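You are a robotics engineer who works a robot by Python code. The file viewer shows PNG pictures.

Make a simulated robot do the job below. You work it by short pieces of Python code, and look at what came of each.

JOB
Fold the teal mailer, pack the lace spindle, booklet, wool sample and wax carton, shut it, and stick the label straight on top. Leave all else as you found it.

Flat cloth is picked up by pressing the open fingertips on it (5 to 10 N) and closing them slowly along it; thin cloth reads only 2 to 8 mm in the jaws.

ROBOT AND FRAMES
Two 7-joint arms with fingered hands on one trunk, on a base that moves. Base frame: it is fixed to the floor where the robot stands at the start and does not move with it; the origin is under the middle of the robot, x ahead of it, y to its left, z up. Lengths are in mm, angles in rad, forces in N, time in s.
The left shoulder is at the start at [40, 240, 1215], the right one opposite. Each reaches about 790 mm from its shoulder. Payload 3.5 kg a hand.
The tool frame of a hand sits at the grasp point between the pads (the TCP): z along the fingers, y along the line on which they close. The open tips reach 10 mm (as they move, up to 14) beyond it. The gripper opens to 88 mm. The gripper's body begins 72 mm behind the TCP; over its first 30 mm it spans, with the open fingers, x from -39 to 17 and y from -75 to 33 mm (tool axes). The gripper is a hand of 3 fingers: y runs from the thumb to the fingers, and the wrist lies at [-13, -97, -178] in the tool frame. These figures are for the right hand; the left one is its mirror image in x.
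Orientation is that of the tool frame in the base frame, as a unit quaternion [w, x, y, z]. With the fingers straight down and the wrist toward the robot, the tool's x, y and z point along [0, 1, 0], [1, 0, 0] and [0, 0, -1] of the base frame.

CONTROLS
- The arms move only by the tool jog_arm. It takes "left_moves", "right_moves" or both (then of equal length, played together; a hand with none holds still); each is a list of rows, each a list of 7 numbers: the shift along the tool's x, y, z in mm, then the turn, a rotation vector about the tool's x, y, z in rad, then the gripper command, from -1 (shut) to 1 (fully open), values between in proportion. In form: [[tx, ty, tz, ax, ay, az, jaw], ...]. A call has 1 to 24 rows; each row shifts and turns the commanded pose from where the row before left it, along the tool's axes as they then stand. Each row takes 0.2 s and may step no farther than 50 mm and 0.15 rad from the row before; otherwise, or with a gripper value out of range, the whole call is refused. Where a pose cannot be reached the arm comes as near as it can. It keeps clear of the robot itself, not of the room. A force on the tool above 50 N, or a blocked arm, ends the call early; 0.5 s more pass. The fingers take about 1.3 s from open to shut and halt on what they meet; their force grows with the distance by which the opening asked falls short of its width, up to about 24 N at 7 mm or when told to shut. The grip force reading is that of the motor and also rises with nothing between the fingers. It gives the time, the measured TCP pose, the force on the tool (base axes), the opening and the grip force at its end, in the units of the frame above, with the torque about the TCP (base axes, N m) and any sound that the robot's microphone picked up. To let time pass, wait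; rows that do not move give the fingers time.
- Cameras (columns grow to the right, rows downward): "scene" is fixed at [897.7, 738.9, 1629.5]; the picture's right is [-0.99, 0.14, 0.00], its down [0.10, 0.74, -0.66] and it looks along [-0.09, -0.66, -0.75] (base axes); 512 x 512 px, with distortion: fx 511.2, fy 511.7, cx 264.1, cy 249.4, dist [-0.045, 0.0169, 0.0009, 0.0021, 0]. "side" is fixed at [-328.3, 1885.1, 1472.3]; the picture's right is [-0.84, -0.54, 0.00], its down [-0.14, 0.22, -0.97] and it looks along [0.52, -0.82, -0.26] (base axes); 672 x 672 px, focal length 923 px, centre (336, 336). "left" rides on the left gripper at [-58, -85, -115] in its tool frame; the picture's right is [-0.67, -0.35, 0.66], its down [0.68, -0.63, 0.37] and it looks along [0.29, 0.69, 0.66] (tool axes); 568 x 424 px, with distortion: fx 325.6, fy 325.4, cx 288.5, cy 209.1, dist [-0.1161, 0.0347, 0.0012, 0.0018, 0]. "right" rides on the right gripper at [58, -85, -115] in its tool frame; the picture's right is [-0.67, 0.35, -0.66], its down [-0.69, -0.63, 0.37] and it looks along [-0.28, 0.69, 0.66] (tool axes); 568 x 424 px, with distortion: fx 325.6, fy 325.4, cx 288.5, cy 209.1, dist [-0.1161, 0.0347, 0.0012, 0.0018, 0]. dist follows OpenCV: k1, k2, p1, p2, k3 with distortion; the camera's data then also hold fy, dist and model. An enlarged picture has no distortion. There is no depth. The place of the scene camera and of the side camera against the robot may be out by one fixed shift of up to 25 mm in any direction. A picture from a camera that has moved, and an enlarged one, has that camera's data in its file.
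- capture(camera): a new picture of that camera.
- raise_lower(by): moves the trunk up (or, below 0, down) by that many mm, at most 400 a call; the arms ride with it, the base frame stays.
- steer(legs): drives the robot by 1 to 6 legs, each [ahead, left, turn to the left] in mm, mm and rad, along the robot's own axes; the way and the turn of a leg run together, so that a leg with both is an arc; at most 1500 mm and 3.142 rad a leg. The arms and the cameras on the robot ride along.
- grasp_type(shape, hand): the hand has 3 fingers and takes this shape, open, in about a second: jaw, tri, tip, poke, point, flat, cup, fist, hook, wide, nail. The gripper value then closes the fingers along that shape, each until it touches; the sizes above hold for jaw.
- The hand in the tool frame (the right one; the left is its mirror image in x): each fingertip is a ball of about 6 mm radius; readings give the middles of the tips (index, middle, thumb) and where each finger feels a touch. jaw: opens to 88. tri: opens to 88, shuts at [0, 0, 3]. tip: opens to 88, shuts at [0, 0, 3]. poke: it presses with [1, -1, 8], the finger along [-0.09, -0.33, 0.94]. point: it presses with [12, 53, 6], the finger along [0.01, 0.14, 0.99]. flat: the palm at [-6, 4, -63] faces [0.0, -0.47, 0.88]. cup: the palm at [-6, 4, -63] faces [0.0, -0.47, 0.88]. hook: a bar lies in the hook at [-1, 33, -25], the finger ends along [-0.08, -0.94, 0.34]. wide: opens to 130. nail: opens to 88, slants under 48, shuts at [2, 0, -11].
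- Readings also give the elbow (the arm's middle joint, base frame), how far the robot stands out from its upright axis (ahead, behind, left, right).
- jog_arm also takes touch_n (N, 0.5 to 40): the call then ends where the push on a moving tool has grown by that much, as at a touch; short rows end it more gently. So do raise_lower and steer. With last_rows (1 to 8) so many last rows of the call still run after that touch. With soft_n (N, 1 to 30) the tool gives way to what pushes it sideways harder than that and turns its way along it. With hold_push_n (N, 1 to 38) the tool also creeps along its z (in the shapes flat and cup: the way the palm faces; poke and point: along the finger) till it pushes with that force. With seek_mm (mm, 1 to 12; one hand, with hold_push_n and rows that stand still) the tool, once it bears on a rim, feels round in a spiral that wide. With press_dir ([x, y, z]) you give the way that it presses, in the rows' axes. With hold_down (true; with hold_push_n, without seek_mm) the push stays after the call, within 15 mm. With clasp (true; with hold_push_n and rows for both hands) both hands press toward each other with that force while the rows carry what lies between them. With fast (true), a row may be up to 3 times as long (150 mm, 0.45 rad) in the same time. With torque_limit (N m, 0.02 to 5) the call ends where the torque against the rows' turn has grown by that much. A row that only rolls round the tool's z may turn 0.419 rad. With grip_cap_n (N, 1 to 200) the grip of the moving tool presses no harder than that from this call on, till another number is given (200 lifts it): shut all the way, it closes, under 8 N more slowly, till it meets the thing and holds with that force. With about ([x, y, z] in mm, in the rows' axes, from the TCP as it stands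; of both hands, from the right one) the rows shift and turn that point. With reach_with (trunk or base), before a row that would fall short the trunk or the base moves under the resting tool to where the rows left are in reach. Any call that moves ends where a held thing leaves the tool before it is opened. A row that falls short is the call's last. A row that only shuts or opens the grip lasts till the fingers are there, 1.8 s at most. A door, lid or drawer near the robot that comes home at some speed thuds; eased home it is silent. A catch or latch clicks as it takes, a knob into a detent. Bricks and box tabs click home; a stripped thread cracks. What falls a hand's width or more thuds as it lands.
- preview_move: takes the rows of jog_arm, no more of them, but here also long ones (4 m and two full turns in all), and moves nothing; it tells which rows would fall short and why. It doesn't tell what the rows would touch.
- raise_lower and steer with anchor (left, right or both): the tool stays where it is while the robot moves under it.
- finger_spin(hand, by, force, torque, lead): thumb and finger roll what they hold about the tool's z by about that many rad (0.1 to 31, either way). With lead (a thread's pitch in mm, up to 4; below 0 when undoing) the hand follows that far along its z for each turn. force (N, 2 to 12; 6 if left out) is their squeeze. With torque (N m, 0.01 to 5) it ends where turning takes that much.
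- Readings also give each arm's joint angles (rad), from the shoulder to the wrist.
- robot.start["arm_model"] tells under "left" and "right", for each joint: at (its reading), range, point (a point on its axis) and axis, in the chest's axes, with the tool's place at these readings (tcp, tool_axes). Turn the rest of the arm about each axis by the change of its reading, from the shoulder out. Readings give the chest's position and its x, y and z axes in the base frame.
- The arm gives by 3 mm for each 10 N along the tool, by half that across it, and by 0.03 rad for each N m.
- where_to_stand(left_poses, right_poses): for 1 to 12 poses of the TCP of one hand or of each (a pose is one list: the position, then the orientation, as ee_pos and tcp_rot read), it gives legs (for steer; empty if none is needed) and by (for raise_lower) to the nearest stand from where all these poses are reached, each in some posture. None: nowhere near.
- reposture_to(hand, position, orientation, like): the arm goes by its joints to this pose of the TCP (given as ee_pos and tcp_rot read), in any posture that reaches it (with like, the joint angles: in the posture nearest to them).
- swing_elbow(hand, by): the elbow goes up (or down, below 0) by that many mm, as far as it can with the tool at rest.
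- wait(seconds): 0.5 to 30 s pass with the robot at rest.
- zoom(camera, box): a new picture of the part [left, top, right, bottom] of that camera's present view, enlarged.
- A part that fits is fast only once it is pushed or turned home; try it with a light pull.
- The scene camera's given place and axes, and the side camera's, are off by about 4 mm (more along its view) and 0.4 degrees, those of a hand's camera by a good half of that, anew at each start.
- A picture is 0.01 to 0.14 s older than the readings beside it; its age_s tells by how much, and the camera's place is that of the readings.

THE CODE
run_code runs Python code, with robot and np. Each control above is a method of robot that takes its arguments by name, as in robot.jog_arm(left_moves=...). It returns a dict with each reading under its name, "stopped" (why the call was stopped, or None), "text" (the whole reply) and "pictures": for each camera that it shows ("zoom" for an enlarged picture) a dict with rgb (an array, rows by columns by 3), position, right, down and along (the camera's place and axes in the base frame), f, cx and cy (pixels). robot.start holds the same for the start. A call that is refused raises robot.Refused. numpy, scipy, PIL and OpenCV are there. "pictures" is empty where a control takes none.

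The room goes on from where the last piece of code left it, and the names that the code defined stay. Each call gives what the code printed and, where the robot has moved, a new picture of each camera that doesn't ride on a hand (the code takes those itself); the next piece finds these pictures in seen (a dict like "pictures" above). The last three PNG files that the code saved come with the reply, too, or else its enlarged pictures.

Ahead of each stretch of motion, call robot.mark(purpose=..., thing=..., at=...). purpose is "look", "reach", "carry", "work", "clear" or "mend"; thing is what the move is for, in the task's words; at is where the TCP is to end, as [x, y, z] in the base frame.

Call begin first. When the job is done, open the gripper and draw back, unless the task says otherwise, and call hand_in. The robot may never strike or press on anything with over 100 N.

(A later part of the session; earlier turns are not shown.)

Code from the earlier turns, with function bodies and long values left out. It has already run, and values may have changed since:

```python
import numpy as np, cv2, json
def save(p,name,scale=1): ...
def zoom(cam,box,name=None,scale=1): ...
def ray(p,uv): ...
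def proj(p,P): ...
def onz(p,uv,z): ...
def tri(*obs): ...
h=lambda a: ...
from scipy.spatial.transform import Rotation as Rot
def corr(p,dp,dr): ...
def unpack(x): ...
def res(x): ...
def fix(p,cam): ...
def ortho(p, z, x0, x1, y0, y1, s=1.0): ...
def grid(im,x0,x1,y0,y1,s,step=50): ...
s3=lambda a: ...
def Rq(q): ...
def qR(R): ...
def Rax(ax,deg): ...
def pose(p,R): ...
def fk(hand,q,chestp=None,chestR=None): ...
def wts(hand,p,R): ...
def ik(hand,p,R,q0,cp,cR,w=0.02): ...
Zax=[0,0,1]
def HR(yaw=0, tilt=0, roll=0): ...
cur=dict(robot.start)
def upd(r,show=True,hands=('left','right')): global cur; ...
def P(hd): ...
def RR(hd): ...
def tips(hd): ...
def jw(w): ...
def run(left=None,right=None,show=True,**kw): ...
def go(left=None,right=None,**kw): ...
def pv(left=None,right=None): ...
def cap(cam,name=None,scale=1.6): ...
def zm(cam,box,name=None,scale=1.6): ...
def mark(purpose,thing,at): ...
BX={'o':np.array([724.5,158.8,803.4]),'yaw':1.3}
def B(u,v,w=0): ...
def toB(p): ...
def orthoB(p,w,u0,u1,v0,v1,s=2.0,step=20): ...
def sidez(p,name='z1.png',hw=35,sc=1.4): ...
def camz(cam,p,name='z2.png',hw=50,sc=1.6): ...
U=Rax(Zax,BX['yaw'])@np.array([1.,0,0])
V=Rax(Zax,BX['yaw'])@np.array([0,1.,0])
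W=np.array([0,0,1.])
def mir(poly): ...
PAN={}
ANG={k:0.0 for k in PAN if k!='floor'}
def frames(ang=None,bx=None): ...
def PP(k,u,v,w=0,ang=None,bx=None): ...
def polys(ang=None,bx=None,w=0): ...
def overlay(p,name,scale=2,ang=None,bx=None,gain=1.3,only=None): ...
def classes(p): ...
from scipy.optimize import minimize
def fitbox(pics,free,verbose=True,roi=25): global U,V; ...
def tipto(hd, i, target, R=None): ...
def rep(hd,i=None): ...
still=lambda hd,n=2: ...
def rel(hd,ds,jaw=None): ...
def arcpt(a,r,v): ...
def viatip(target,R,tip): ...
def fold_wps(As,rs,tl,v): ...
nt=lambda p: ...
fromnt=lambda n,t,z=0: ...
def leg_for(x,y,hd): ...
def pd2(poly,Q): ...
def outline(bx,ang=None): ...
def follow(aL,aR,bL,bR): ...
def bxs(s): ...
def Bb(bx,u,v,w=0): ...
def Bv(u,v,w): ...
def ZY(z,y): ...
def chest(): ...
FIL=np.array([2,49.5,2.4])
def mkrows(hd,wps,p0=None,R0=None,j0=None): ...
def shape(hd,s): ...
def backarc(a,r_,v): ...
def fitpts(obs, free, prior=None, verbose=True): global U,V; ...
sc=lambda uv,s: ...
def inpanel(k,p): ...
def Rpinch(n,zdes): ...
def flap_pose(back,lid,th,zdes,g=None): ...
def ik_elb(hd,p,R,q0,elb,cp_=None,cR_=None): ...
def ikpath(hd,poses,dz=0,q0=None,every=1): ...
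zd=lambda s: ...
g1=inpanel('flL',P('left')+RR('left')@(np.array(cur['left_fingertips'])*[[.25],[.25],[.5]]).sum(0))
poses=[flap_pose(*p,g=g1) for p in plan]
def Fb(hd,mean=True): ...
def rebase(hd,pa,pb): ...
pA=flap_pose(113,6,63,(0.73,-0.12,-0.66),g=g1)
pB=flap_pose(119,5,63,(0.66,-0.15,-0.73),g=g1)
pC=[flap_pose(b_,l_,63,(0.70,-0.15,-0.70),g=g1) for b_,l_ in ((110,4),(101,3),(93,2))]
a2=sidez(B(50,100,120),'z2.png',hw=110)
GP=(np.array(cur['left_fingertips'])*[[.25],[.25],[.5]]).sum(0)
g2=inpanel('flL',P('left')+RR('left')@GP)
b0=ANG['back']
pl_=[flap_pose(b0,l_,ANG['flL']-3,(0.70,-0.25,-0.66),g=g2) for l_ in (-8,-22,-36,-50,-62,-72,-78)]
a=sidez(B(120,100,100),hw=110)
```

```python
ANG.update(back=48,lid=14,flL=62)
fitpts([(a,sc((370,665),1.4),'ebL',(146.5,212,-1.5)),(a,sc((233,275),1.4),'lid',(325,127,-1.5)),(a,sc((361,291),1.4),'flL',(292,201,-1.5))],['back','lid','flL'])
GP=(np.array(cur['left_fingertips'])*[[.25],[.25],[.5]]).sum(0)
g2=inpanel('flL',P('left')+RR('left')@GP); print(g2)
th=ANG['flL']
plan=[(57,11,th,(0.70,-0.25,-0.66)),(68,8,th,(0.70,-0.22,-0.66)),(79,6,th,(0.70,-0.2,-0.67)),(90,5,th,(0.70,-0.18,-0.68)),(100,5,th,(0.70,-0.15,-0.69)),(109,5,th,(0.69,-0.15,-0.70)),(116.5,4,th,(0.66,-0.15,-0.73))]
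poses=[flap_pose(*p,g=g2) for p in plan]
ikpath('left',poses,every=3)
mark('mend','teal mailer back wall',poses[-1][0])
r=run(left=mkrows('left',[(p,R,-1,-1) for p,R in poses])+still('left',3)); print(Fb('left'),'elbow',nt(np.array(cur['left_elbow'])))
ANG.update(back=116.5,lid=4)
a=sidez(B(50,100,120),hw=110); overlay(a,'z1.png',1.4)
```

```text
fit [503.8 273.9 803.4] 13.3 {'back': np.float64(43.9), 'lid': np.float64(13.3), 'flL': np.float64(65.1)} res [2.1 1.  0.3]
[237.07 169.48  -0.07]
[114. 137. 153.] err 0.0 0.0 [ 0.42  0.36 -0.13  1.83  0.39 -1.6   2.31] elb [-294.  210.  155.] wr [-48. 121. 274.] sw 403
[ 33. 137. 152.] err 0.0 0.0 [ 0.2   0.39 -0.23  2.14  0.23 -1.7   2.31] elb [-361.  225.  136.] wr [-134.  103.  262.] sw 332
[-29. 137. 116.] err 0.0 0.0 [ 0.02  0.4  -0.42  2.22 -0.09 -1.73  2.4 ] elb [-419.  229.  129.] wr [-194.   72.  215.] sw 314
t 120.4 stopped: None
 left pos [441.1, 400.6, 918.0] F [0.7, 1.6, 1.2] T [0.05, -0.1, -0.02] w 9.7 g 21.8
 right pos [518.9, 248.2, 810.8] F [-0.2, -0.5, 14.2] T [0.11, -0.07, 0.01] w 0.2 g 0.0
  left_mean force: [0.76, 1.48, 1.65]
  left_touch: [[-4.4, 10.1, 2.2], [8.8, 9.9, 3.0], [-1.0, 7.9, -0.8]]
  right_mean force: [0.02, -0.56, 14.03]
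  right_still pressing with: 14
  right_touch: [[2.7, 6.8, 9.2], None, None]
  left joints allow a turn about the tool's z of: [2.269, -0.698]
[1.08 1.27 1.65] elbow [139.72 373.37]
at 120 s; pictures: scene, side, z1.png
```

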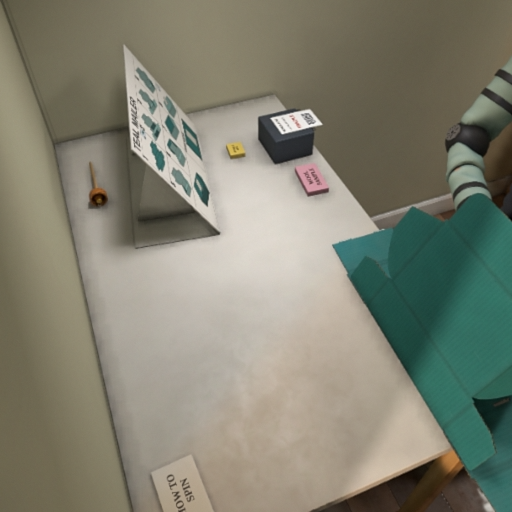

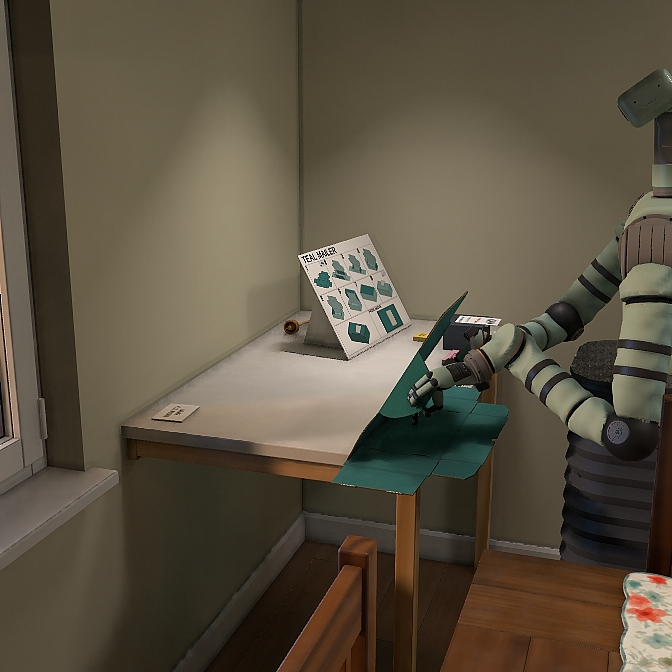

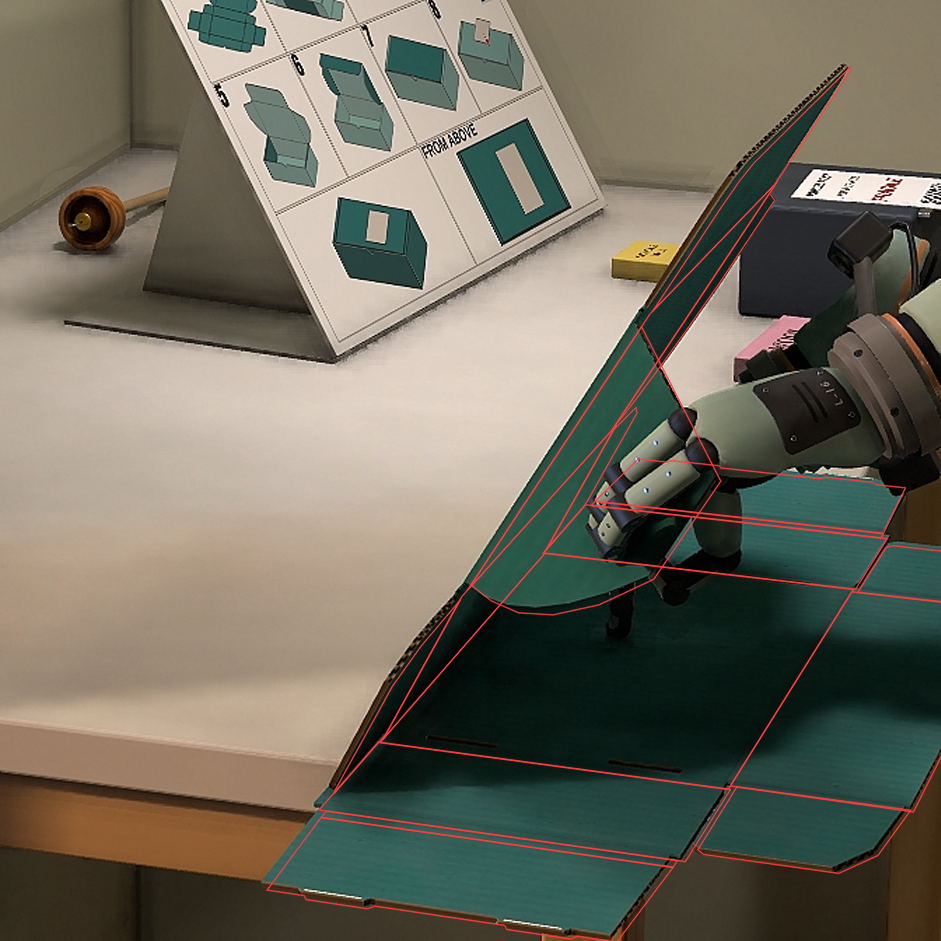

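```python
def flap_pose2(back,lid,th,thy,zdes,g):
    ang=dict(ANG,back=back,lid=lid,flL=th); Rp,tp=frames(ang)['flL']
    Ry,_=frames(dict(ang,flL=thy))['flL']
    R=Rpinch(Ry@[0,0,-1.],Bv(*zdes)); return Rp@g+tp-R@GP,R
g2[2]=-0.5
plan=[(108,3,64,64,(0.68,-0.15,-0.71)),(99,2,62,62,(0.66,-0.2,-0.72)),(92,1,56,55,(0.6,-0.3,-0.74)),(90,0,46,44,(0.5,-0.42,-0.75)),(89,0,35,32,(0.38,-0.52,-0.76)),(89,0,24,19,(0.25,-0.6,-0.76)),(89,0,14,7,(0.12,-0.62,-0.77))]
poses=[flap_pose2(*p,g2) for p in plan]
ikpath('left',poses,every=2); pv(left=[(p,R,-1,-1) for p,R in poses])
mark('mend','teal mailer lid flap',poses[-1][0])
r=run(left=mkrows('left',[(p,R,-1,-1) for p,R in poses])+still('left',3)); print(Fb('left'),'elbow',nt(np.array(cur['left_elbow'])))
ANG.update(back=89,lid=0,flL=14)
a=sidez(B(50,100,120),hw=110); overlay(a,'z1.png',1.4); Zs=zm('scene',[300,190,512,512]); overlay(Zs,'z2.png')
```

```text
[-10. 138. 132.] err 0.0 0.0 [ 0.07  0.42 -0.34  2.22  0.05 -1.71  2.34] elb [-401.  234.  132.] wr [-177.   88.  236.] sw 313
[ 34. 144. 154.] err 0.0 0.0 [ 0.21  0.52 -0.19  2.14  0.46 -1.64  2.16] elb [-356.  262.  154.] wr [-128.  135.  275.] sw 332
[ 53. 158. 156.] err 0.0 0.0 [ 0.25  0.78 -0.13  1.98  0.9  -1.26  1.68] elb [-345.  325.  203.] wr [-94. 213. 285.] sw 370
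[ 66. 167. 156.] err 0.0 0.0 [ 0.36  0.86 -0.11  1.69  1.49 -1.15  0.93] elb [-318.  338.  231.] wr [-43. 277. 287.] sw 433
11 rows: every row is in reach
left fingertips at the last pose, as now bent (base frame): [[546.0, 453.0, 956.0], [543.0, 462.0, 947.0], [535.0, 453.0, 957.0]]
t 123.7 stopped: None
 left pos [530.8, 454.4, 957.8] F [0.4, 2.2, 2.0] T [0.03, -0.06, 0.1] w 9.0 g 22.3
 right pos [518.9, 248.3, 810.8] F [-0.7, -2.1, 14.1] T [0.14, -0.03, -0.01] w 0.2 g 0.1
  left_mean force: [0.37, 1.86, 2.67]
  left_touch: [[-4.4, 10.4, 2.9], [6.7, 8.0, 3.6], [-1.9, 6.1, -1.2]]
  right_mean force: [0.26, -1.56, 14.26]
  right_still pressing with: 14
  right_touch: [[3.2, 7.2, 8.6], None, None]
  left joints allow a turn about the tool's z of: [1.92, -2.269]
[0.79 1.73 2.67] elbow [250.06 495.67]
at 124 s; pictures: scene, side, z1.png, z2.png
```

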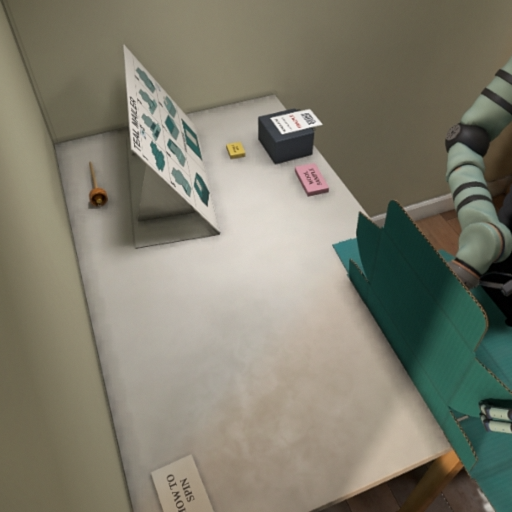

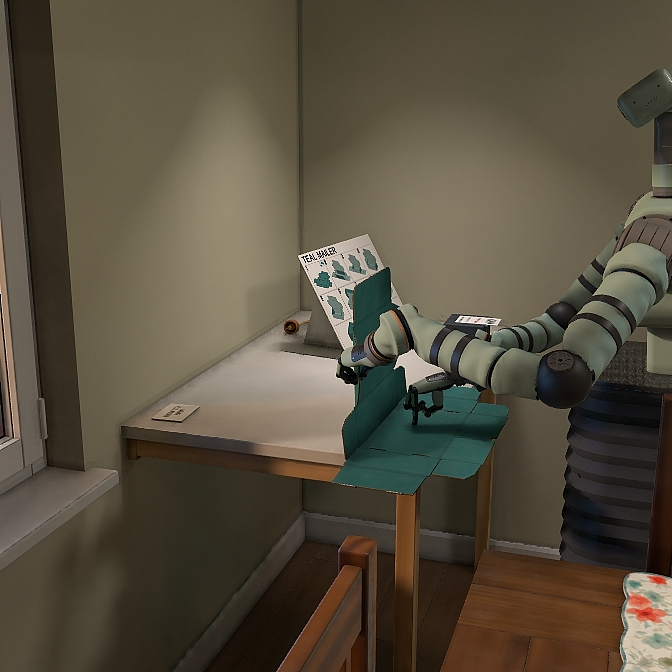

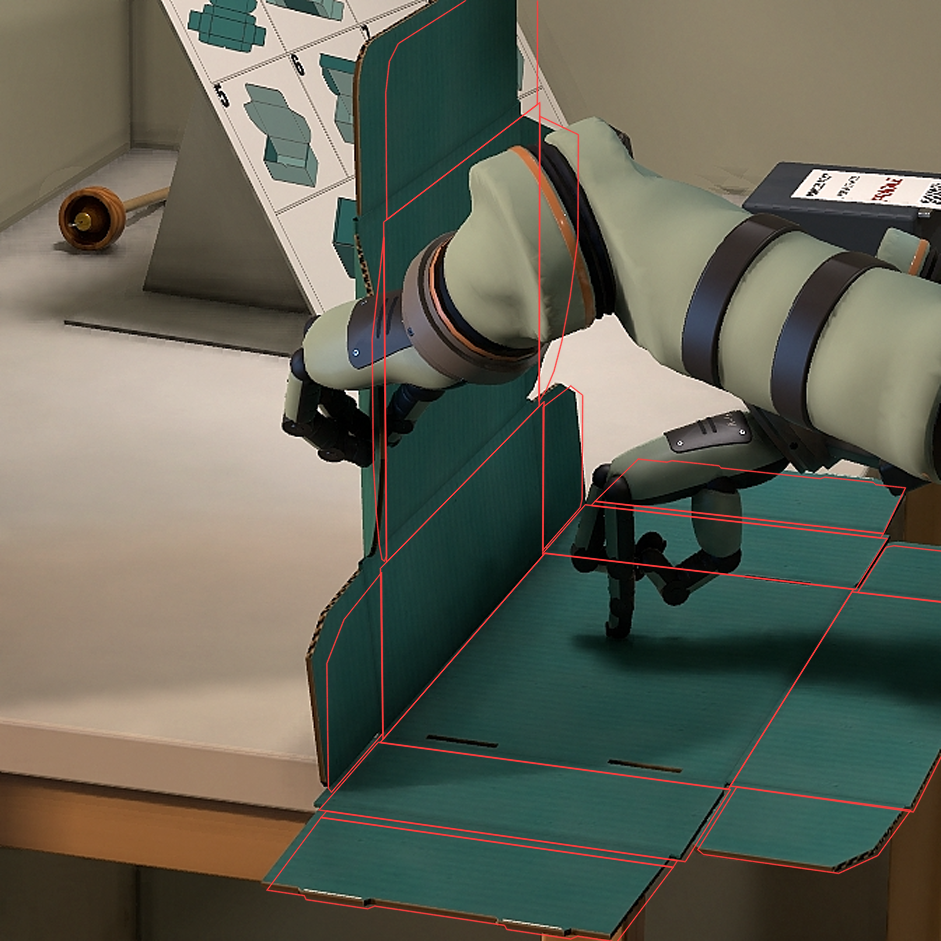

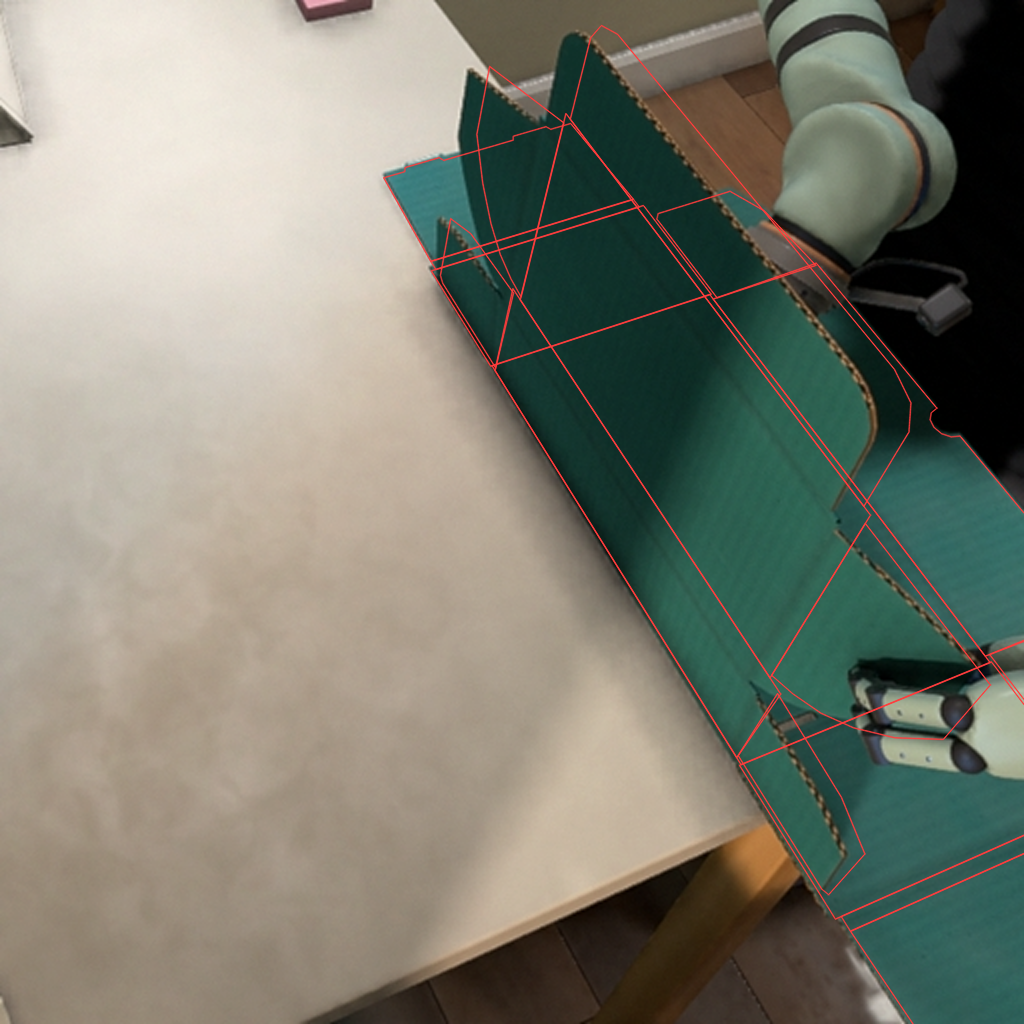

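```python
zl=RR('left')[:,2]
pOut=P('left')+U*30+V*62+W*15
mark('clear','teal mailer lid flap',pOut)
r=go(left=[(P('left')+U*12,None,0.3,-3),(P('left')+U*28+V*15,None,1.0,-3),(pOut,None,1.0,-3)],grip_cap_n=200)
r=run(left=still('left',2),show=False)
a=sidez(B(100,100,120),hw=110); Zs=zm('scene',[260,190,512,512],'z2.png',2); pr=cap('right','r.png')
```

```text
t 126.5 stopped: None
 left pos [547.2, 521.6, 970.2] F [0.7, -0.1, 0.5] T [-0.01, 0.02, 0.0] w 81.5 g 0.1
 right pos [518.9, 248.3, 810.8] F [0.2, -2.6, 14.1] T [0.1, -0.07, -0.04] w 0.2 g 0.0
  right_still pressing with: 14
  right_touch: [[3.3, 6.9, 8.4], None, None]
  left joints allow a turn about the tool's z of: [1.222, -2.269]
at 129 s; pictures: scene, side, z1.png, z2.png, r.png
```

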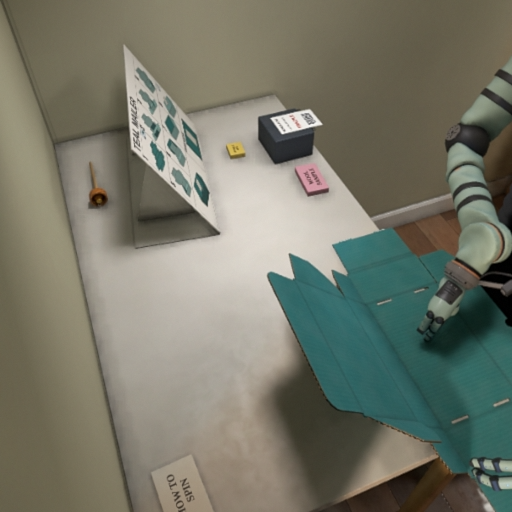

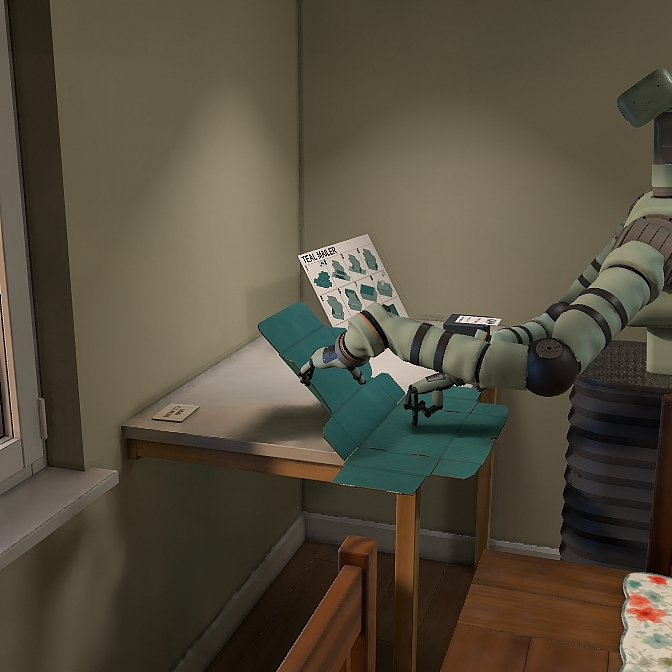

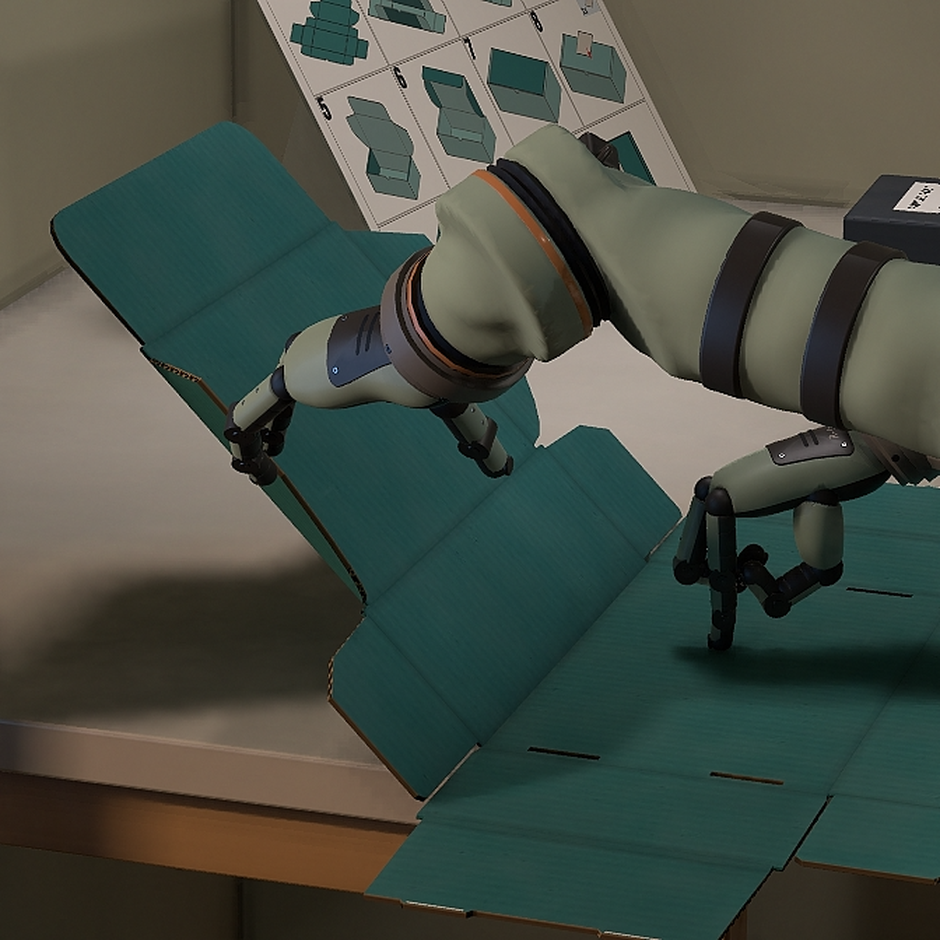

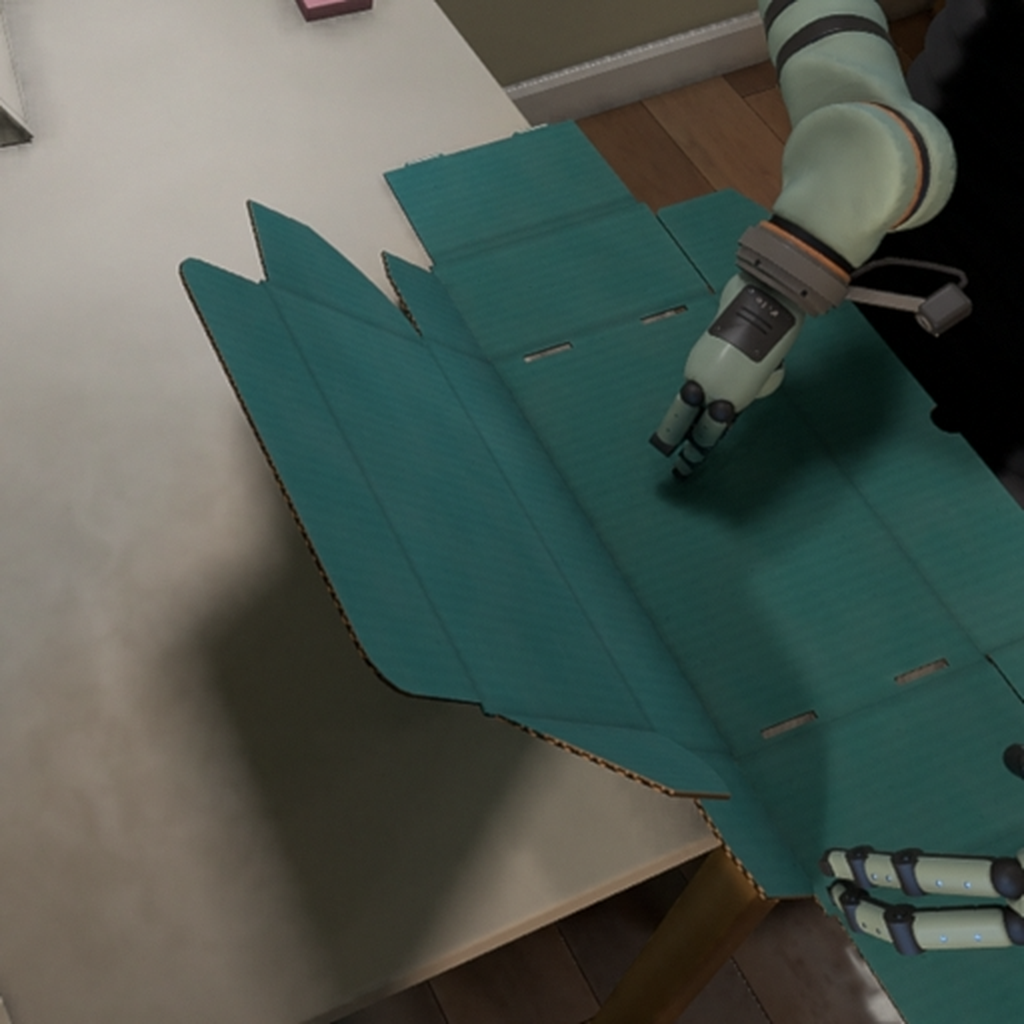

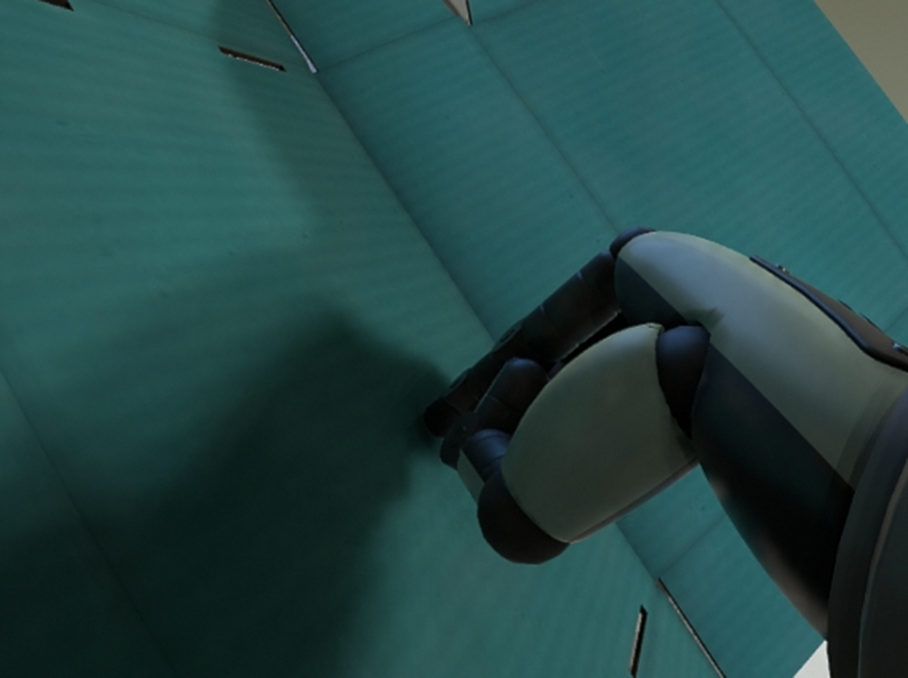

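```python
ANG.update(back=45,lid=0,flL=35,tuck=0,flR=0)
obs=[(a,sc((331,700),1.4),'ebL',(146.5,212,-1.5)),(a,sc((141,350),1.4),'lid',(325,127,-1.5)),(a,sc((200,381),1.4),'flL',(292,201,-1.5)),(a,sc((430,235),1.4),'flR',(292,-201,-1.5)),(a,sc((52,225),1.4),'tuck',(396,117,-1.5)),
(Zs,h((250,202)),'flR',(292,-201,-1.5)),(Zs,h((386,252)),'ebR',(146.5,-212,-1.5)),(Zs,h((385,174)),'iR',(75.5,-309.5,0)),(Zs,h((575,121)),'iR',(-75.5,-309.5,0)),(Zs,h((483,712)),'lid',(325,127,-1.5)),(Zs,h((672,792)),'flL',(292,201,-1.5)),(Zs,h((728,797)),'flL',(236,201,-1.5)),
(Zs,h((789,725)),'floor',(43.5,131.5,0)),(Zs,h((921,672)),'floor',(-43.5,131.5,0)),(Zs,h((548,352)),'floor',(43.5,-131.5,0)),(Zs,h((664,315)),'floor',(-43.5,-131.5,0))]
fitpts(obs,['x','y','yaw','back','lid','flL','tuck'])
a2=sidez(B(100,100,120),hw=110); overlay(a2,'z1.png',1.4); Zs2=zm('scene',[260,190,512,512]); overlay(Zs2,'z2.png')
```

```text
fit [504.84 272.29 803.4 ] 12.63 {'back': np.float64(45.7), 'lid': np.float64(-0.8), 'tuck': np.float64(2.0), 'flL': np.float64(35.8)} res [0.3 0.8 1.  2.8 0.8 1.7 0.5 1.2 0.9 0.8 0.4 0.4 0.4 0.5 1.  1.8]
at 133 s; pictures: z1.png, z2.png
```

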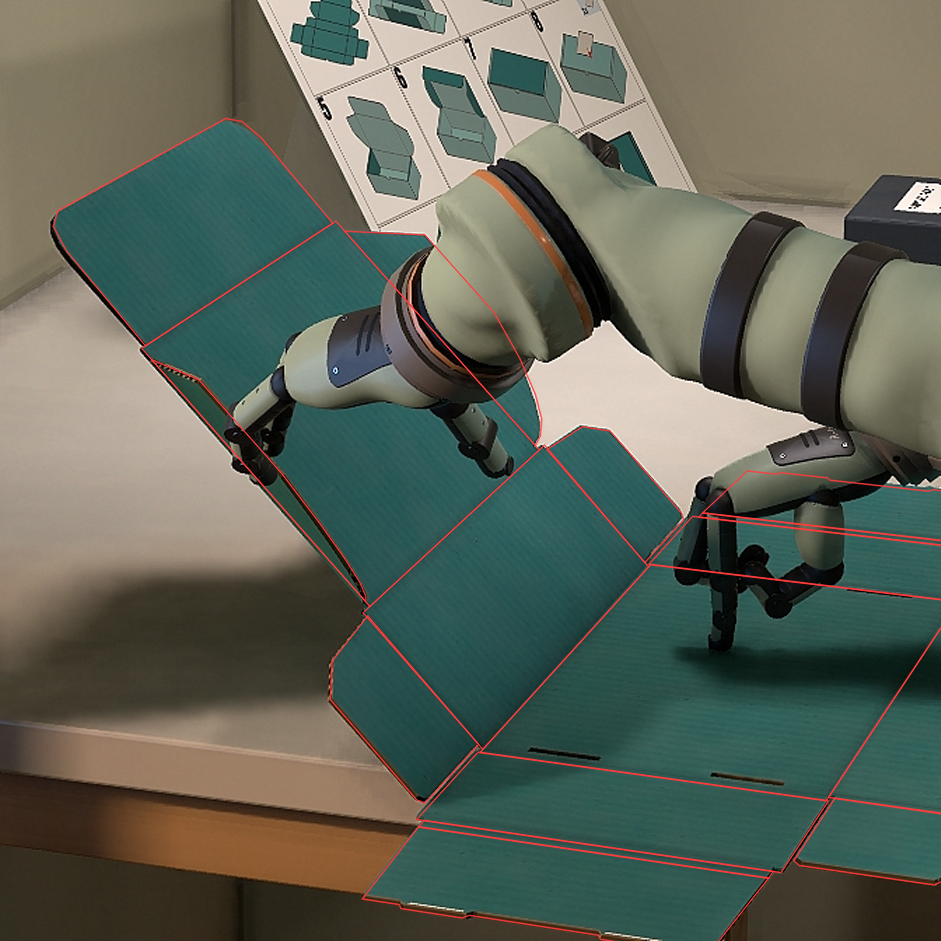

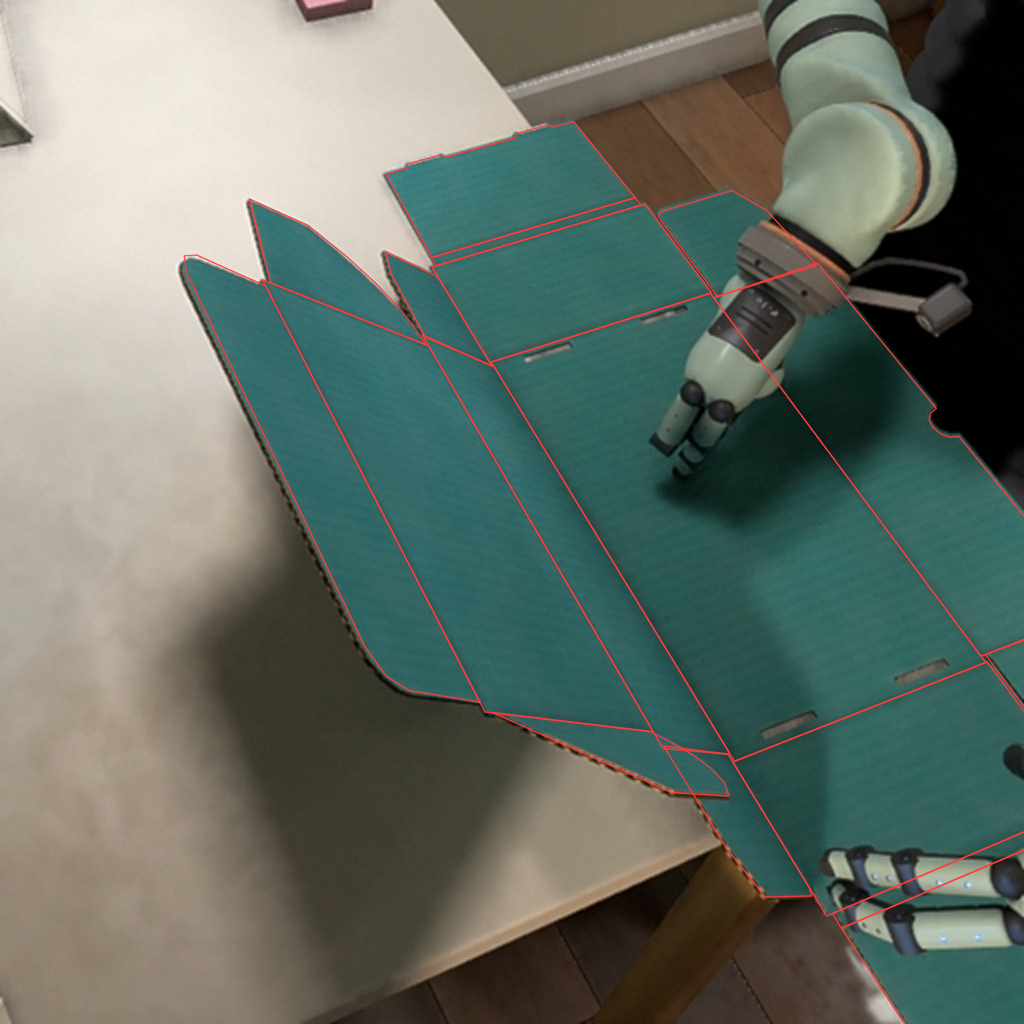

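```python
def handcaps(hd,w=88,poke=False):
    # capsules (name,a,b,r) in the tool frame; w = opening
    f=w/88.; m=1 if hd=='right' else -1
    L=lambda o,c:np.array(c,float)*(1-f)+np.array(o,float)*f
    I=[np.array([8,27,-70.]),L((7,47,-38),(7,30,-32)),L((6,52,-16),(6,19,-11)),L((5,49,2),(5,6,3))]
    M=[np.array([-16,27,-70.]),L((-13,50,-36),(-13,32,-31)),L((-11,53,-15),(-11,20,-10)),L((-9,50,3),(-9,6,3))]
    T=[np.array([0,-35,-75.]),L((0,-41,-43),(0,-25,-42)),L((0,-46,-17),(0,-15,-14)),L((0,-50,1),(0,-7,3))]
    C=[]
    for n,F_ in(('i',I),('m',M)):
        C+=[(n+'1',F_[0],F_[1],8),(n+'2',F_[1],F_[2],7),(n+'3',F_[2],F_[3],6)]
    C+=[('t1',T[0],T[1],12),('t2',T[1],T[2],8),('t3',T[2],T[3],6)]
    C+=[('p1',(5,18,-80),(0,-50,-115),15),('p2',(-18,18,-80),(-22,-50,-115),15),('ring',(-13,-72,-150),(-13,-97,-178),46),('cam',(58,-85,-115),(66,-95,-128),22)]
    return [(n,np.array(a,float)*[m,1,1],np.array(b,float)*[m,1,1],r) for n,a,b,r in C]
def ptpoly(Q,poly):
    poly=np.array(poly,float); A=poly; Bq=np.roll(poly,-1,0); E=Bq-A
    D=Q[:,None,:2]-A[None]; t=np.clip((D*E).sum(2)/(E*E).sum(1),0,1)
    d=np.linalg.norm(D-t[...,None]*E,axis=2).min(1)
    y=Q[:,1:2]; cond=((A[:,1]>y)!=(Bq[:,1]>y))&(Q[:,0:1]<E[:,0]*(y-A[:,1])/np.where(E[:,1]==0,1e-9,E[:,1])+A[:,0])
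    d[cond.sum(1)%2==1]=0
    return np.hypot(d,Q[:,2]+1.5)-1.5
def clear(hd,p,R,ang=None,w=88,panels=None,skip=()):
    T=frames(ang); out={}
    C=handcaps(hd,w); ts=np.linspace(0,1,7)[:,None]
    X=np.vstack([a+(b-a)*ts for n,a,b,r in C])@R.T+p; rad=np.repeat([c[3] for c in C],7)
    for k in (panels or PAN):
        Rp,tp=T[k]; d=(ptpoly((X-tp)@Rp,PAN[k][3])-rad).reshape(-1,7).min(1)
        for c,v in zip(C,d):
            if (c[0],k) not in skip: out[(c[0],k)]=v
    return out
def worst(o,n=4): return [(k[0]+'/'+k[1],round(float(v),1)) for k,v in sorted(o.items(),key=lambda kv:kv[1])[:n]]
cp_,cR_=chest(); SH={hd:fk(hd,cur[hd+'_joint angles'],cp_,cR_)[2][1] for hd in('left','right')}
print({k:toB(v) for k,v in SH.items()})
RB=Rax(Zax,BX['yaw'])
def plan_back(phi,s,Rprev,vt=112):
    ang=dict(ANG,back=phi,lid=3,flL=36 if phi<150 else 15); Rp,tp=frames(ang)['lid']
    def mk(x):
        R=Rot.from_rotvec(x[:3]).as_matrix()@Rprev
        return Rp@np.array([165+s,vt,-3-x[3]])+tp-R@FIL,R
    def cost(x):
        p,R=mk(x); o=clear('left',p,R,ang,panels=['lid','flL','ebL','tuck','back','sL','iL','efL','front'])
        c=0; touch=min(o[(n,'lid')] for n in('i3','m3'))
        c+=touch**2*0.5
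        for (n,k),v in o.items():
            mrg=0 if (n in('i3','m3') and k in('lid','flL')) else (2 if k=='flL' else 12)
            if v<mrg: c+=(0.15 if k=='flL' else 1)*(mrg-v)**2
        wr=p+R@[13,-97,-178]; d=np.linalg.norm(wr-SH['left']); wb=toB(wr)
        c+=max(0,d-560)**2*0.3+max(0,-175-wb[0])**2*0.1+max(0,150-wb[2])**2*0.05+40*(x[:3]@x[:3])+0.1*(x[3]-9)**2
        return c
    s_=minimize(cost,np.array([0,0,0,9.]),method='Powell',options={'xtol':1e-2,'ftol':1e-3,'maxfev':700})
    p,R=mk(s_.x); o=clear('left',p,R,ang)
    print(phi,'z',(RB.T@R[:,2]),'y',(RB.T@R[:,1]),'gap',round(s_.x[3],1),'wr',toB(p+R@[13,-97,-178]).round(),'c',round(s_.fun),worst(o,5))
    return p,R
Rp_=ZY(Bv(0.4,-0.88,-0.25),Bv(0.5,0,-0.85)); BK=[]
for phi,s in [(46,70),(58,72),(70,75),(82,78),(94,80),(106,80),(118,75),(130,65),(142,50),(154,35),(163,22),(171,12)]:
    p,Rp_=plan_back(phi,s,Rp_); BK.append((phi,p,Rp_))
```

```text
{'left': array([-426.15,  119.51,  411.84]), 'right': array([-428.14, -359.38,  414.45])}
46 z [ 0.18 -0.97  0.18] y [ 0.79  0.03 -0.61] gap 13.9 wr [ 42. 279. 149.] c 52 [('p1/flL', 3.9), ('p2/flL', 6.3), ('i3/lid', 6.9), ('i3/flL', 8.7), ('m3/lid', 8.9)]
58 z [ 0.06 -0.96  0.27] y [ 0.83 -0.11 -0.55] gap 12.6 wr [ 36. 298. 149.] c 30 [('m3/lid', 6.3), ('i3/lid', 6.9), ('m2/lid', 9.4), ('m2/flL', 9.4), ('p2/flL', 9.6)]
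70 z [-0.15 -0.98  0.15] y [ 0.94 -0.18 -0.29] gap 11.2 wr [ 30. 314. 150.] c 22 [('t1/flL', 4.3), ('i3/lid', 4.9), ('m3/lid', 5.4), ('i3/flL', 8.9), ('m3/flL', 10.3)]
82 z [-0.32 -0.95  0.06] y [ 0.93 -0.32 -0.19] gap 9.5 wr [ 30. 330. 164.] c 10 [('t1/flL', -1.0), ('m3/lid', 3.0), ('i3/lid', 3.9), ('t2/flL', 6.6), ('m3/flL', 9.1)]
94 z [-0.36 -0.93 -0.01] y [ 0.93 -0.36  0.02] gap 9.0 wr [  4. 333. 150.] c 9 [('t1/flL', -1.6), ('m3/lid', 2.6), ('i3/lid', 3.4), ('t2/flL', 4.4), ('m3/flL', 9.0)]
106 z [-0.32 -0.93 -0.16] y [ 0.92 -0.35  0.18] gap 9.0 wr [-32. 332. 149.] c 10 [('t1/flL', -2.1), ('m3/lid', 2.5), ('i3/lid', 3.4), ('t2/flL', 4.2), ('m3/flL', 8.7)]
118 z [-0.47 -0.79 -0.4 ] y [ 0.88 -0.38 -0.27] gap 10.3 wr [-32. 316. 244.] c 13 [('t2/flL', -1.2), ('m3/lid', 0.7), ('t3/flL', 2.8), ('m3/flL', 6.7), ('t1/flL', 7.7)]
130 z [-0.61 -0.68 -0.41] y [ 0.79 -0.47 -0.39] gap 10.7 wr [-14. 310. 240.] c 2 [('m3/lid', 0.1), ('t3/flL', 1.2), ('m3/flL', 6.3), ('i3/lid', 9.1), ('m2/lid', 11.8)]
142 z [-0.61 -0.62 -0.49] y [ 0.79 -0.49 -0.37] gap 11.0 wr [-24. 302. 223.] c 1 [('m3/lid', 0.1), ('m3/flL', 6.1), ('i3/lid', 9.7), ('m2/lid', 11.8), ('m2/flL', 11.8)]
154 z [-0.59 -0.55 -0.59] y [ 0.8  -0.48 -0.35] gap 11.1 wr [-31. 290. 210.] c 1 [('m3/lid', 0.2), ('m3/flL', 5.8), ('i3/lid', 9.9), ('m2/lid', 11.7), ('m2/flL', 11.7)]
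163 z [-0.55 -0.49 -0.67] y [ 0.82 -0.47 -0.33] gap 10.9 wr [-35. 278. 202.] c 1 [('m3/lid', 0.2), ('m3/flL', 5.4), ('i3/lid', 9.6), ('m2/lid', 11.7), ('m2/flL', 11.8)]
171 z [-0.5  -0.54 -0.67] y [ 0.84 -0.13 -0.53] gap 13.6 wr [-46. 238. 220.] c 22 [('m3/lid', 3.2), ('m3/flL', 6.8), ('m3/back', 9.2), ('i3/lid', 11.9), ('m2/lid', 12.8)]
at 133 s; pictures: none, as the robot has not moved
```

```python
from scipy.optimize import brentq
def hook_pose(phi,s,z,y,vt=109,gap=0,lid=3,thf=None):
    ang=dict(ANG,back=phi,lid=lid,flL=(36 if phi<160 else 20) if thf is None else thf); Rp,tp=frames(ang)['lid']
    R=ZY(Bv(*z),Bv(*y))
    pos=lambda g:Rp@np.array([165+s,vt,-3-g])+tp-R@FIL
    if vt<127:
        def f(g):
            o=clear('left',pos(g),R,ang,panels=['lid']); return min(v for (n,k),v in o.items() if n[0] in 'im')-gap
        g=brentq(f,4.5,45)
    else: g=gap
    return pos(g),R,ang,g
KF=[(46,75,(0.15,-0.97,0.15),(0.8,0,-0.6)),(58,78,(0.03,-0.98,0.17),(0.85,-0.05,-0.5)),(70,82,(-0.12,-0.98,0.1),(0.9,-0.15,-0.4)),(82,86,(-0.24,-0.96,0.02),(0.88,-0.24,-0.42)),
(94,90,(-0.33,-0.93,-0.05),(0.8,-0.28,-0.52)),(106,92,(-0.42,-0.89,-0.10),(0.7,-0.3,-0.62)),(118,92,(-0.48,-0.86,-0.13),(0.6,-0.3,-0.72)),(130,86,(-0.52,-0.82,-0.2),(0.6,-0.3,-0.72)),(141,72,(-0.55,-0.77,-0.3),(0.66,-0.32,-0.66)),
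(151,55,(-0.56,-0.72,-0.4),(0.72,-0.32,-0.6)),(160,38,(-0.55,-0.67,-0.5),(0.76,-0.3,-0.55)),(166,27,(-0.53,-0.63,-0.57),(0.78,-0.28,-0.52)),(171,20,(-0.52,-0.6,-0.6),(0.8,-0.26,-0.5))]
HP=[]
for phi,s,z,y in KF:
    p,R,ang,g=hook_pose(phi,s,z,y); HP.append((p,R)); print(phi,round(g,1),worst(clear('left',p,R,ang),6))
pre=hook_pose(46,75,KF[0][2],KF[0][3],vt=205,gap=20,lid=-1); ins=hook_pose(45.7,75,KF[0][2],KF[0][3],gap=5,lid=-1)
for s in np.linspace(0,1,5): print('ins',worst(clear('left',pre[0]*(1-s)+ins[0]*s,pre[1]),3))
R0=RR('left'); rv=Rot.from_matrix(R0.T@pre[1]).as_rotvec()
via=0.5*(P('left')+pre[0])+V*22
for s in np.linspace(0,1,7):
    p=(1-s)**2*P('left')+2*s*(1-s)*(2*via-0.5*(P('left')+pre[0]))+s*s*pre[0]
    print('app',toB(p).round(),worst(clear('left',p,R0@Rot.from_rotvec(rv*s).as_matrix()),3))
qs=ikpath('left',[(pre[0],pre[1]),(ins[0],ins[1])]+HP)
```

```text
46 7.0 [('p1/flL', -3.2), ('p2/flL', -0.6), ('i3/lid', -0.0), ('i2/lid', 1.8), ('i2/flL', 1.8), ('m3/lid', 2.0)]
58 6.2 [('i3/lid', 0.0), ('m3/lid', 0.5), ('p1/flL', 2.1), ('p2/flL', 2.4), ('i2/lid', 3.1), ('i2/flL', 3.1)]
70 6.5 [('m3/lid', 0.0), ('i3/lid', 0.9), ('m2/lid', 4.3), ('m2/flL', 4.4), ('m3/flL', 5.3), ('i2/lid', 5.6)]
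82 8.0 [('t1/flL', -2.4), ('m3/lid', 0.0), ('i3/lid', 3.9), ('m2/lid', 5.5), ('m2/flL', 5.5), ('m3/flL', 6.0)]
94 9.9 [('m3/lid', 0.0), ('t1/flL', 2.4), ('m2/lid', 6.1), ('m2/flL', 6.2), ('m3/flL', 6.2), ('t2/flL', 6.6)]
106 11.3 [('m3/lid', 0.0), ('m3/flL', 6.3), ('m2/lid', 6.8), ('m2/flL', 6.8), ('i3/lid', 10.6), ('i3/flL', 18.6)]
118 12.2 [('m3/lid', -0.0), ('t3/tuck', 4.1), ('m3/flL', 6.0), ('m2/flL', 6.5), ('m2/lid', 6.5), ('i3/lid', 12.3)]
130 12.3 [('m3/lid', 0.0), ('m3/flL', 6.0), ('m2/lid', 6.6), ('m2/flL', 6.6), ('i3/lid', 12.5), ('t3/tuck', 13.4)]
141 12.1 [('m3/lid', 0.0), ('m3/flL', 6.3), ('m2/lid', 7.3), ('m2/flL', 7.3), ('i3/lid', 12.1), ('t3/lid', 20.7)]
151 11.9 [('m3/lid', -0.0), ('m3/flL', 6.5), ('m2/lid', 7.8), ('m2/flL', 7.8), ('i3/lid', 11.6), ('i3/flL', 21.5)]
160 11.6 [('m3/lid', 0.0), ('m3/flL', 6.7), ('m2/lid', 8.2), ('m2/flL', 8.3), ('i3/lid', 11.0), ('i2/lid', 21.4)]
166 11.3 [('m3/lid', 0.0), ('m3/flL', 6.7), ('m2/lid', 8.5), ('m2/flL', 8.6), ('i3/lid', 10.4), ('m2/back', 15.6)]
171 11.1 [('m3/lid', -0.0), ('m3/flL', 6.6), ('m2/lid', 8.3), ('m2/flL', 8.4), ('i3/lid', 10.1), ('m2/back', 10.9)]
ins [('t3/flL', 31.7), ('t2/flL', 38.0), ('t1/flL', 53.8)]
ins [('t2/flL', 26.2), ('t3/flL', 27.9), ('t1/flL', 34.5)]
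ins [('t1/flL', 21.7), ('i3/flL', 24.3), ('m3/flL', 24.4)]
ins [('i3/flL', 9.0), ('i3/lid', 9.0), ('m3/flL', 10.4)]
ins [('p1/flL', 0.8), ('p2/flL', 3.3), ('i3/lid', 5.3)]
app [ 96. 234. 166.] [('i3/flL', 49.2), ('m3/flL', 55.4), ('i2/flL', 62.3)]
app [108. 241. 160.] [('i3/flL', 51.9), ('m3/flL', 58.9), ('i2/flL', 65.7)]
app [120. 244. 154.] [('i3/flL', 54.2), ('m3/flL', 60.7), ('i2/flL', 68.7)]
app [132. 242. 147.] [('i3/flL', 54.9), ('m3/flL', 60.3), ('i2/flL', 69.8)]
app [145. 235. 141.] [('i3/flL', 54.4), ('m3/flL', 58.3), ('t3/flL', 67.6)]
app [157. 223. 134.] [('t3/flL', 50.6), ('i3/flL', 54.5), ('m3/flL', 57.0)]
app [169. 206. 128.] [('t3/flL', 31.7), ('t2/flL', 38.0), ('t1/flL', 53.8)]
[169. 206. 128.] err 7.0 2.0 [ 0.97  0.52  1.09  0.2   1.32 -1.6   0.77] elb [-179.  246.  283.] wr [ 47. 368. 156.] sw 590
[164. 110. 132.] err 12.6 3.6 [ 1.04  0.45  0.87  0.05  1.5  -1.48  0.65] elb [-160.  216.  294.] wr [ 73. 289. 142.] sw 588
[157. 110. 141.] err 17.9 5.1 [ 1.04  0.46  0.61  0.05  1.76 -1.51  0.67] elb [-158.  214.  297.] wr [ 73. 293. 146.] sw 588
[129. 115. 160.] err 21.2 6.2 [ 1.03  0.49  0.43  0.05  2.07 -1.7   0.63] elb [-159.  218.  298.] wr [ 68. 309. 148.] sw 588
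[ 98. 119. 174.] err 25.1 7.2 [ 1.04  0.53  0.26  0.05  2.28 -1.9   0.59] elb [-158.  223.  305.] wr [ 69. 325. 162.] sw 588
[ 68. 122. 189.] err 32.8 9.2 [ 1.08  0.57  0.13  0.05  2.38 -2.09  0.69] elb [-154.  226.  318.] wr [ 77. 336. 187.] sw 588
[ 38. 124. 200.] err 44.1 11.9 [ 1.13  0.59  0.06  0.05  2.4  -2.28  0.87] elb [-148.  227.  333.] wr [ 88. 341. 216.] sw 588
[  7. 124. 203.] err 54.0 13.9 [ 1.16  0.6   0.05  0.05  2.4  -2.47  1.07] elb [-145.  225.  342.] wr [ 96. 337. 232.] sw 588
[-23. 123. 196.] err 64.4 16.0 [ 1.16  0.58  0.06  0.05  2.38 -2.63  1.24] elb [-143.  221.  342.] wr [ 99. 330. 232.] sw 588
[-51. 122. 172.] err 74.3 18.3 [ 1.12  0.56  0.06  0.05  2.33 -2.65  1.15] elb [-147.  219.  328.] wr [ 90. 326. 206.] sw 588
[-67. 123. 138.] err 76.5 19.4 [ 1.06  0.54  0.03  0.05  2.24 -2.52  0.87] elb [-154.  219.  310.] wr [ 75. 325. 173.] sw 588
[-71. 123. 106.] err 73.7 19.4 [ 1.02  0.52  0.01  0.05  2.12 -2.36  0.61] elb [-159.  216.  297.] wr [ 65. 321. 149.] sw 588
[-68. 122.  79.] err 70.9 19.4 [ 1.01  0.5  -0.    0.05  2.   -2.21  0.42] elb [-161.  212.  290.] wr [ 61. 313. 137.] sw 588
[-63. 121.  64.] err 70.3 19.6 [ 1.    0.49 -0.01  0.05  1.91 -2.1   0.31] elb [-161.  208.  288.] wr [ 61. 306. 132.] sw 588
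[-60. 121.  53.] err 68.6 19.4 [ 1.    0.48 -0.01  0.05  1.85 -2.04  0.26] elb [-160.  206.  286.] wr [ 61. 300. 129.] sw 588
at 133 s; pictures: none, as the robot has not moved
```

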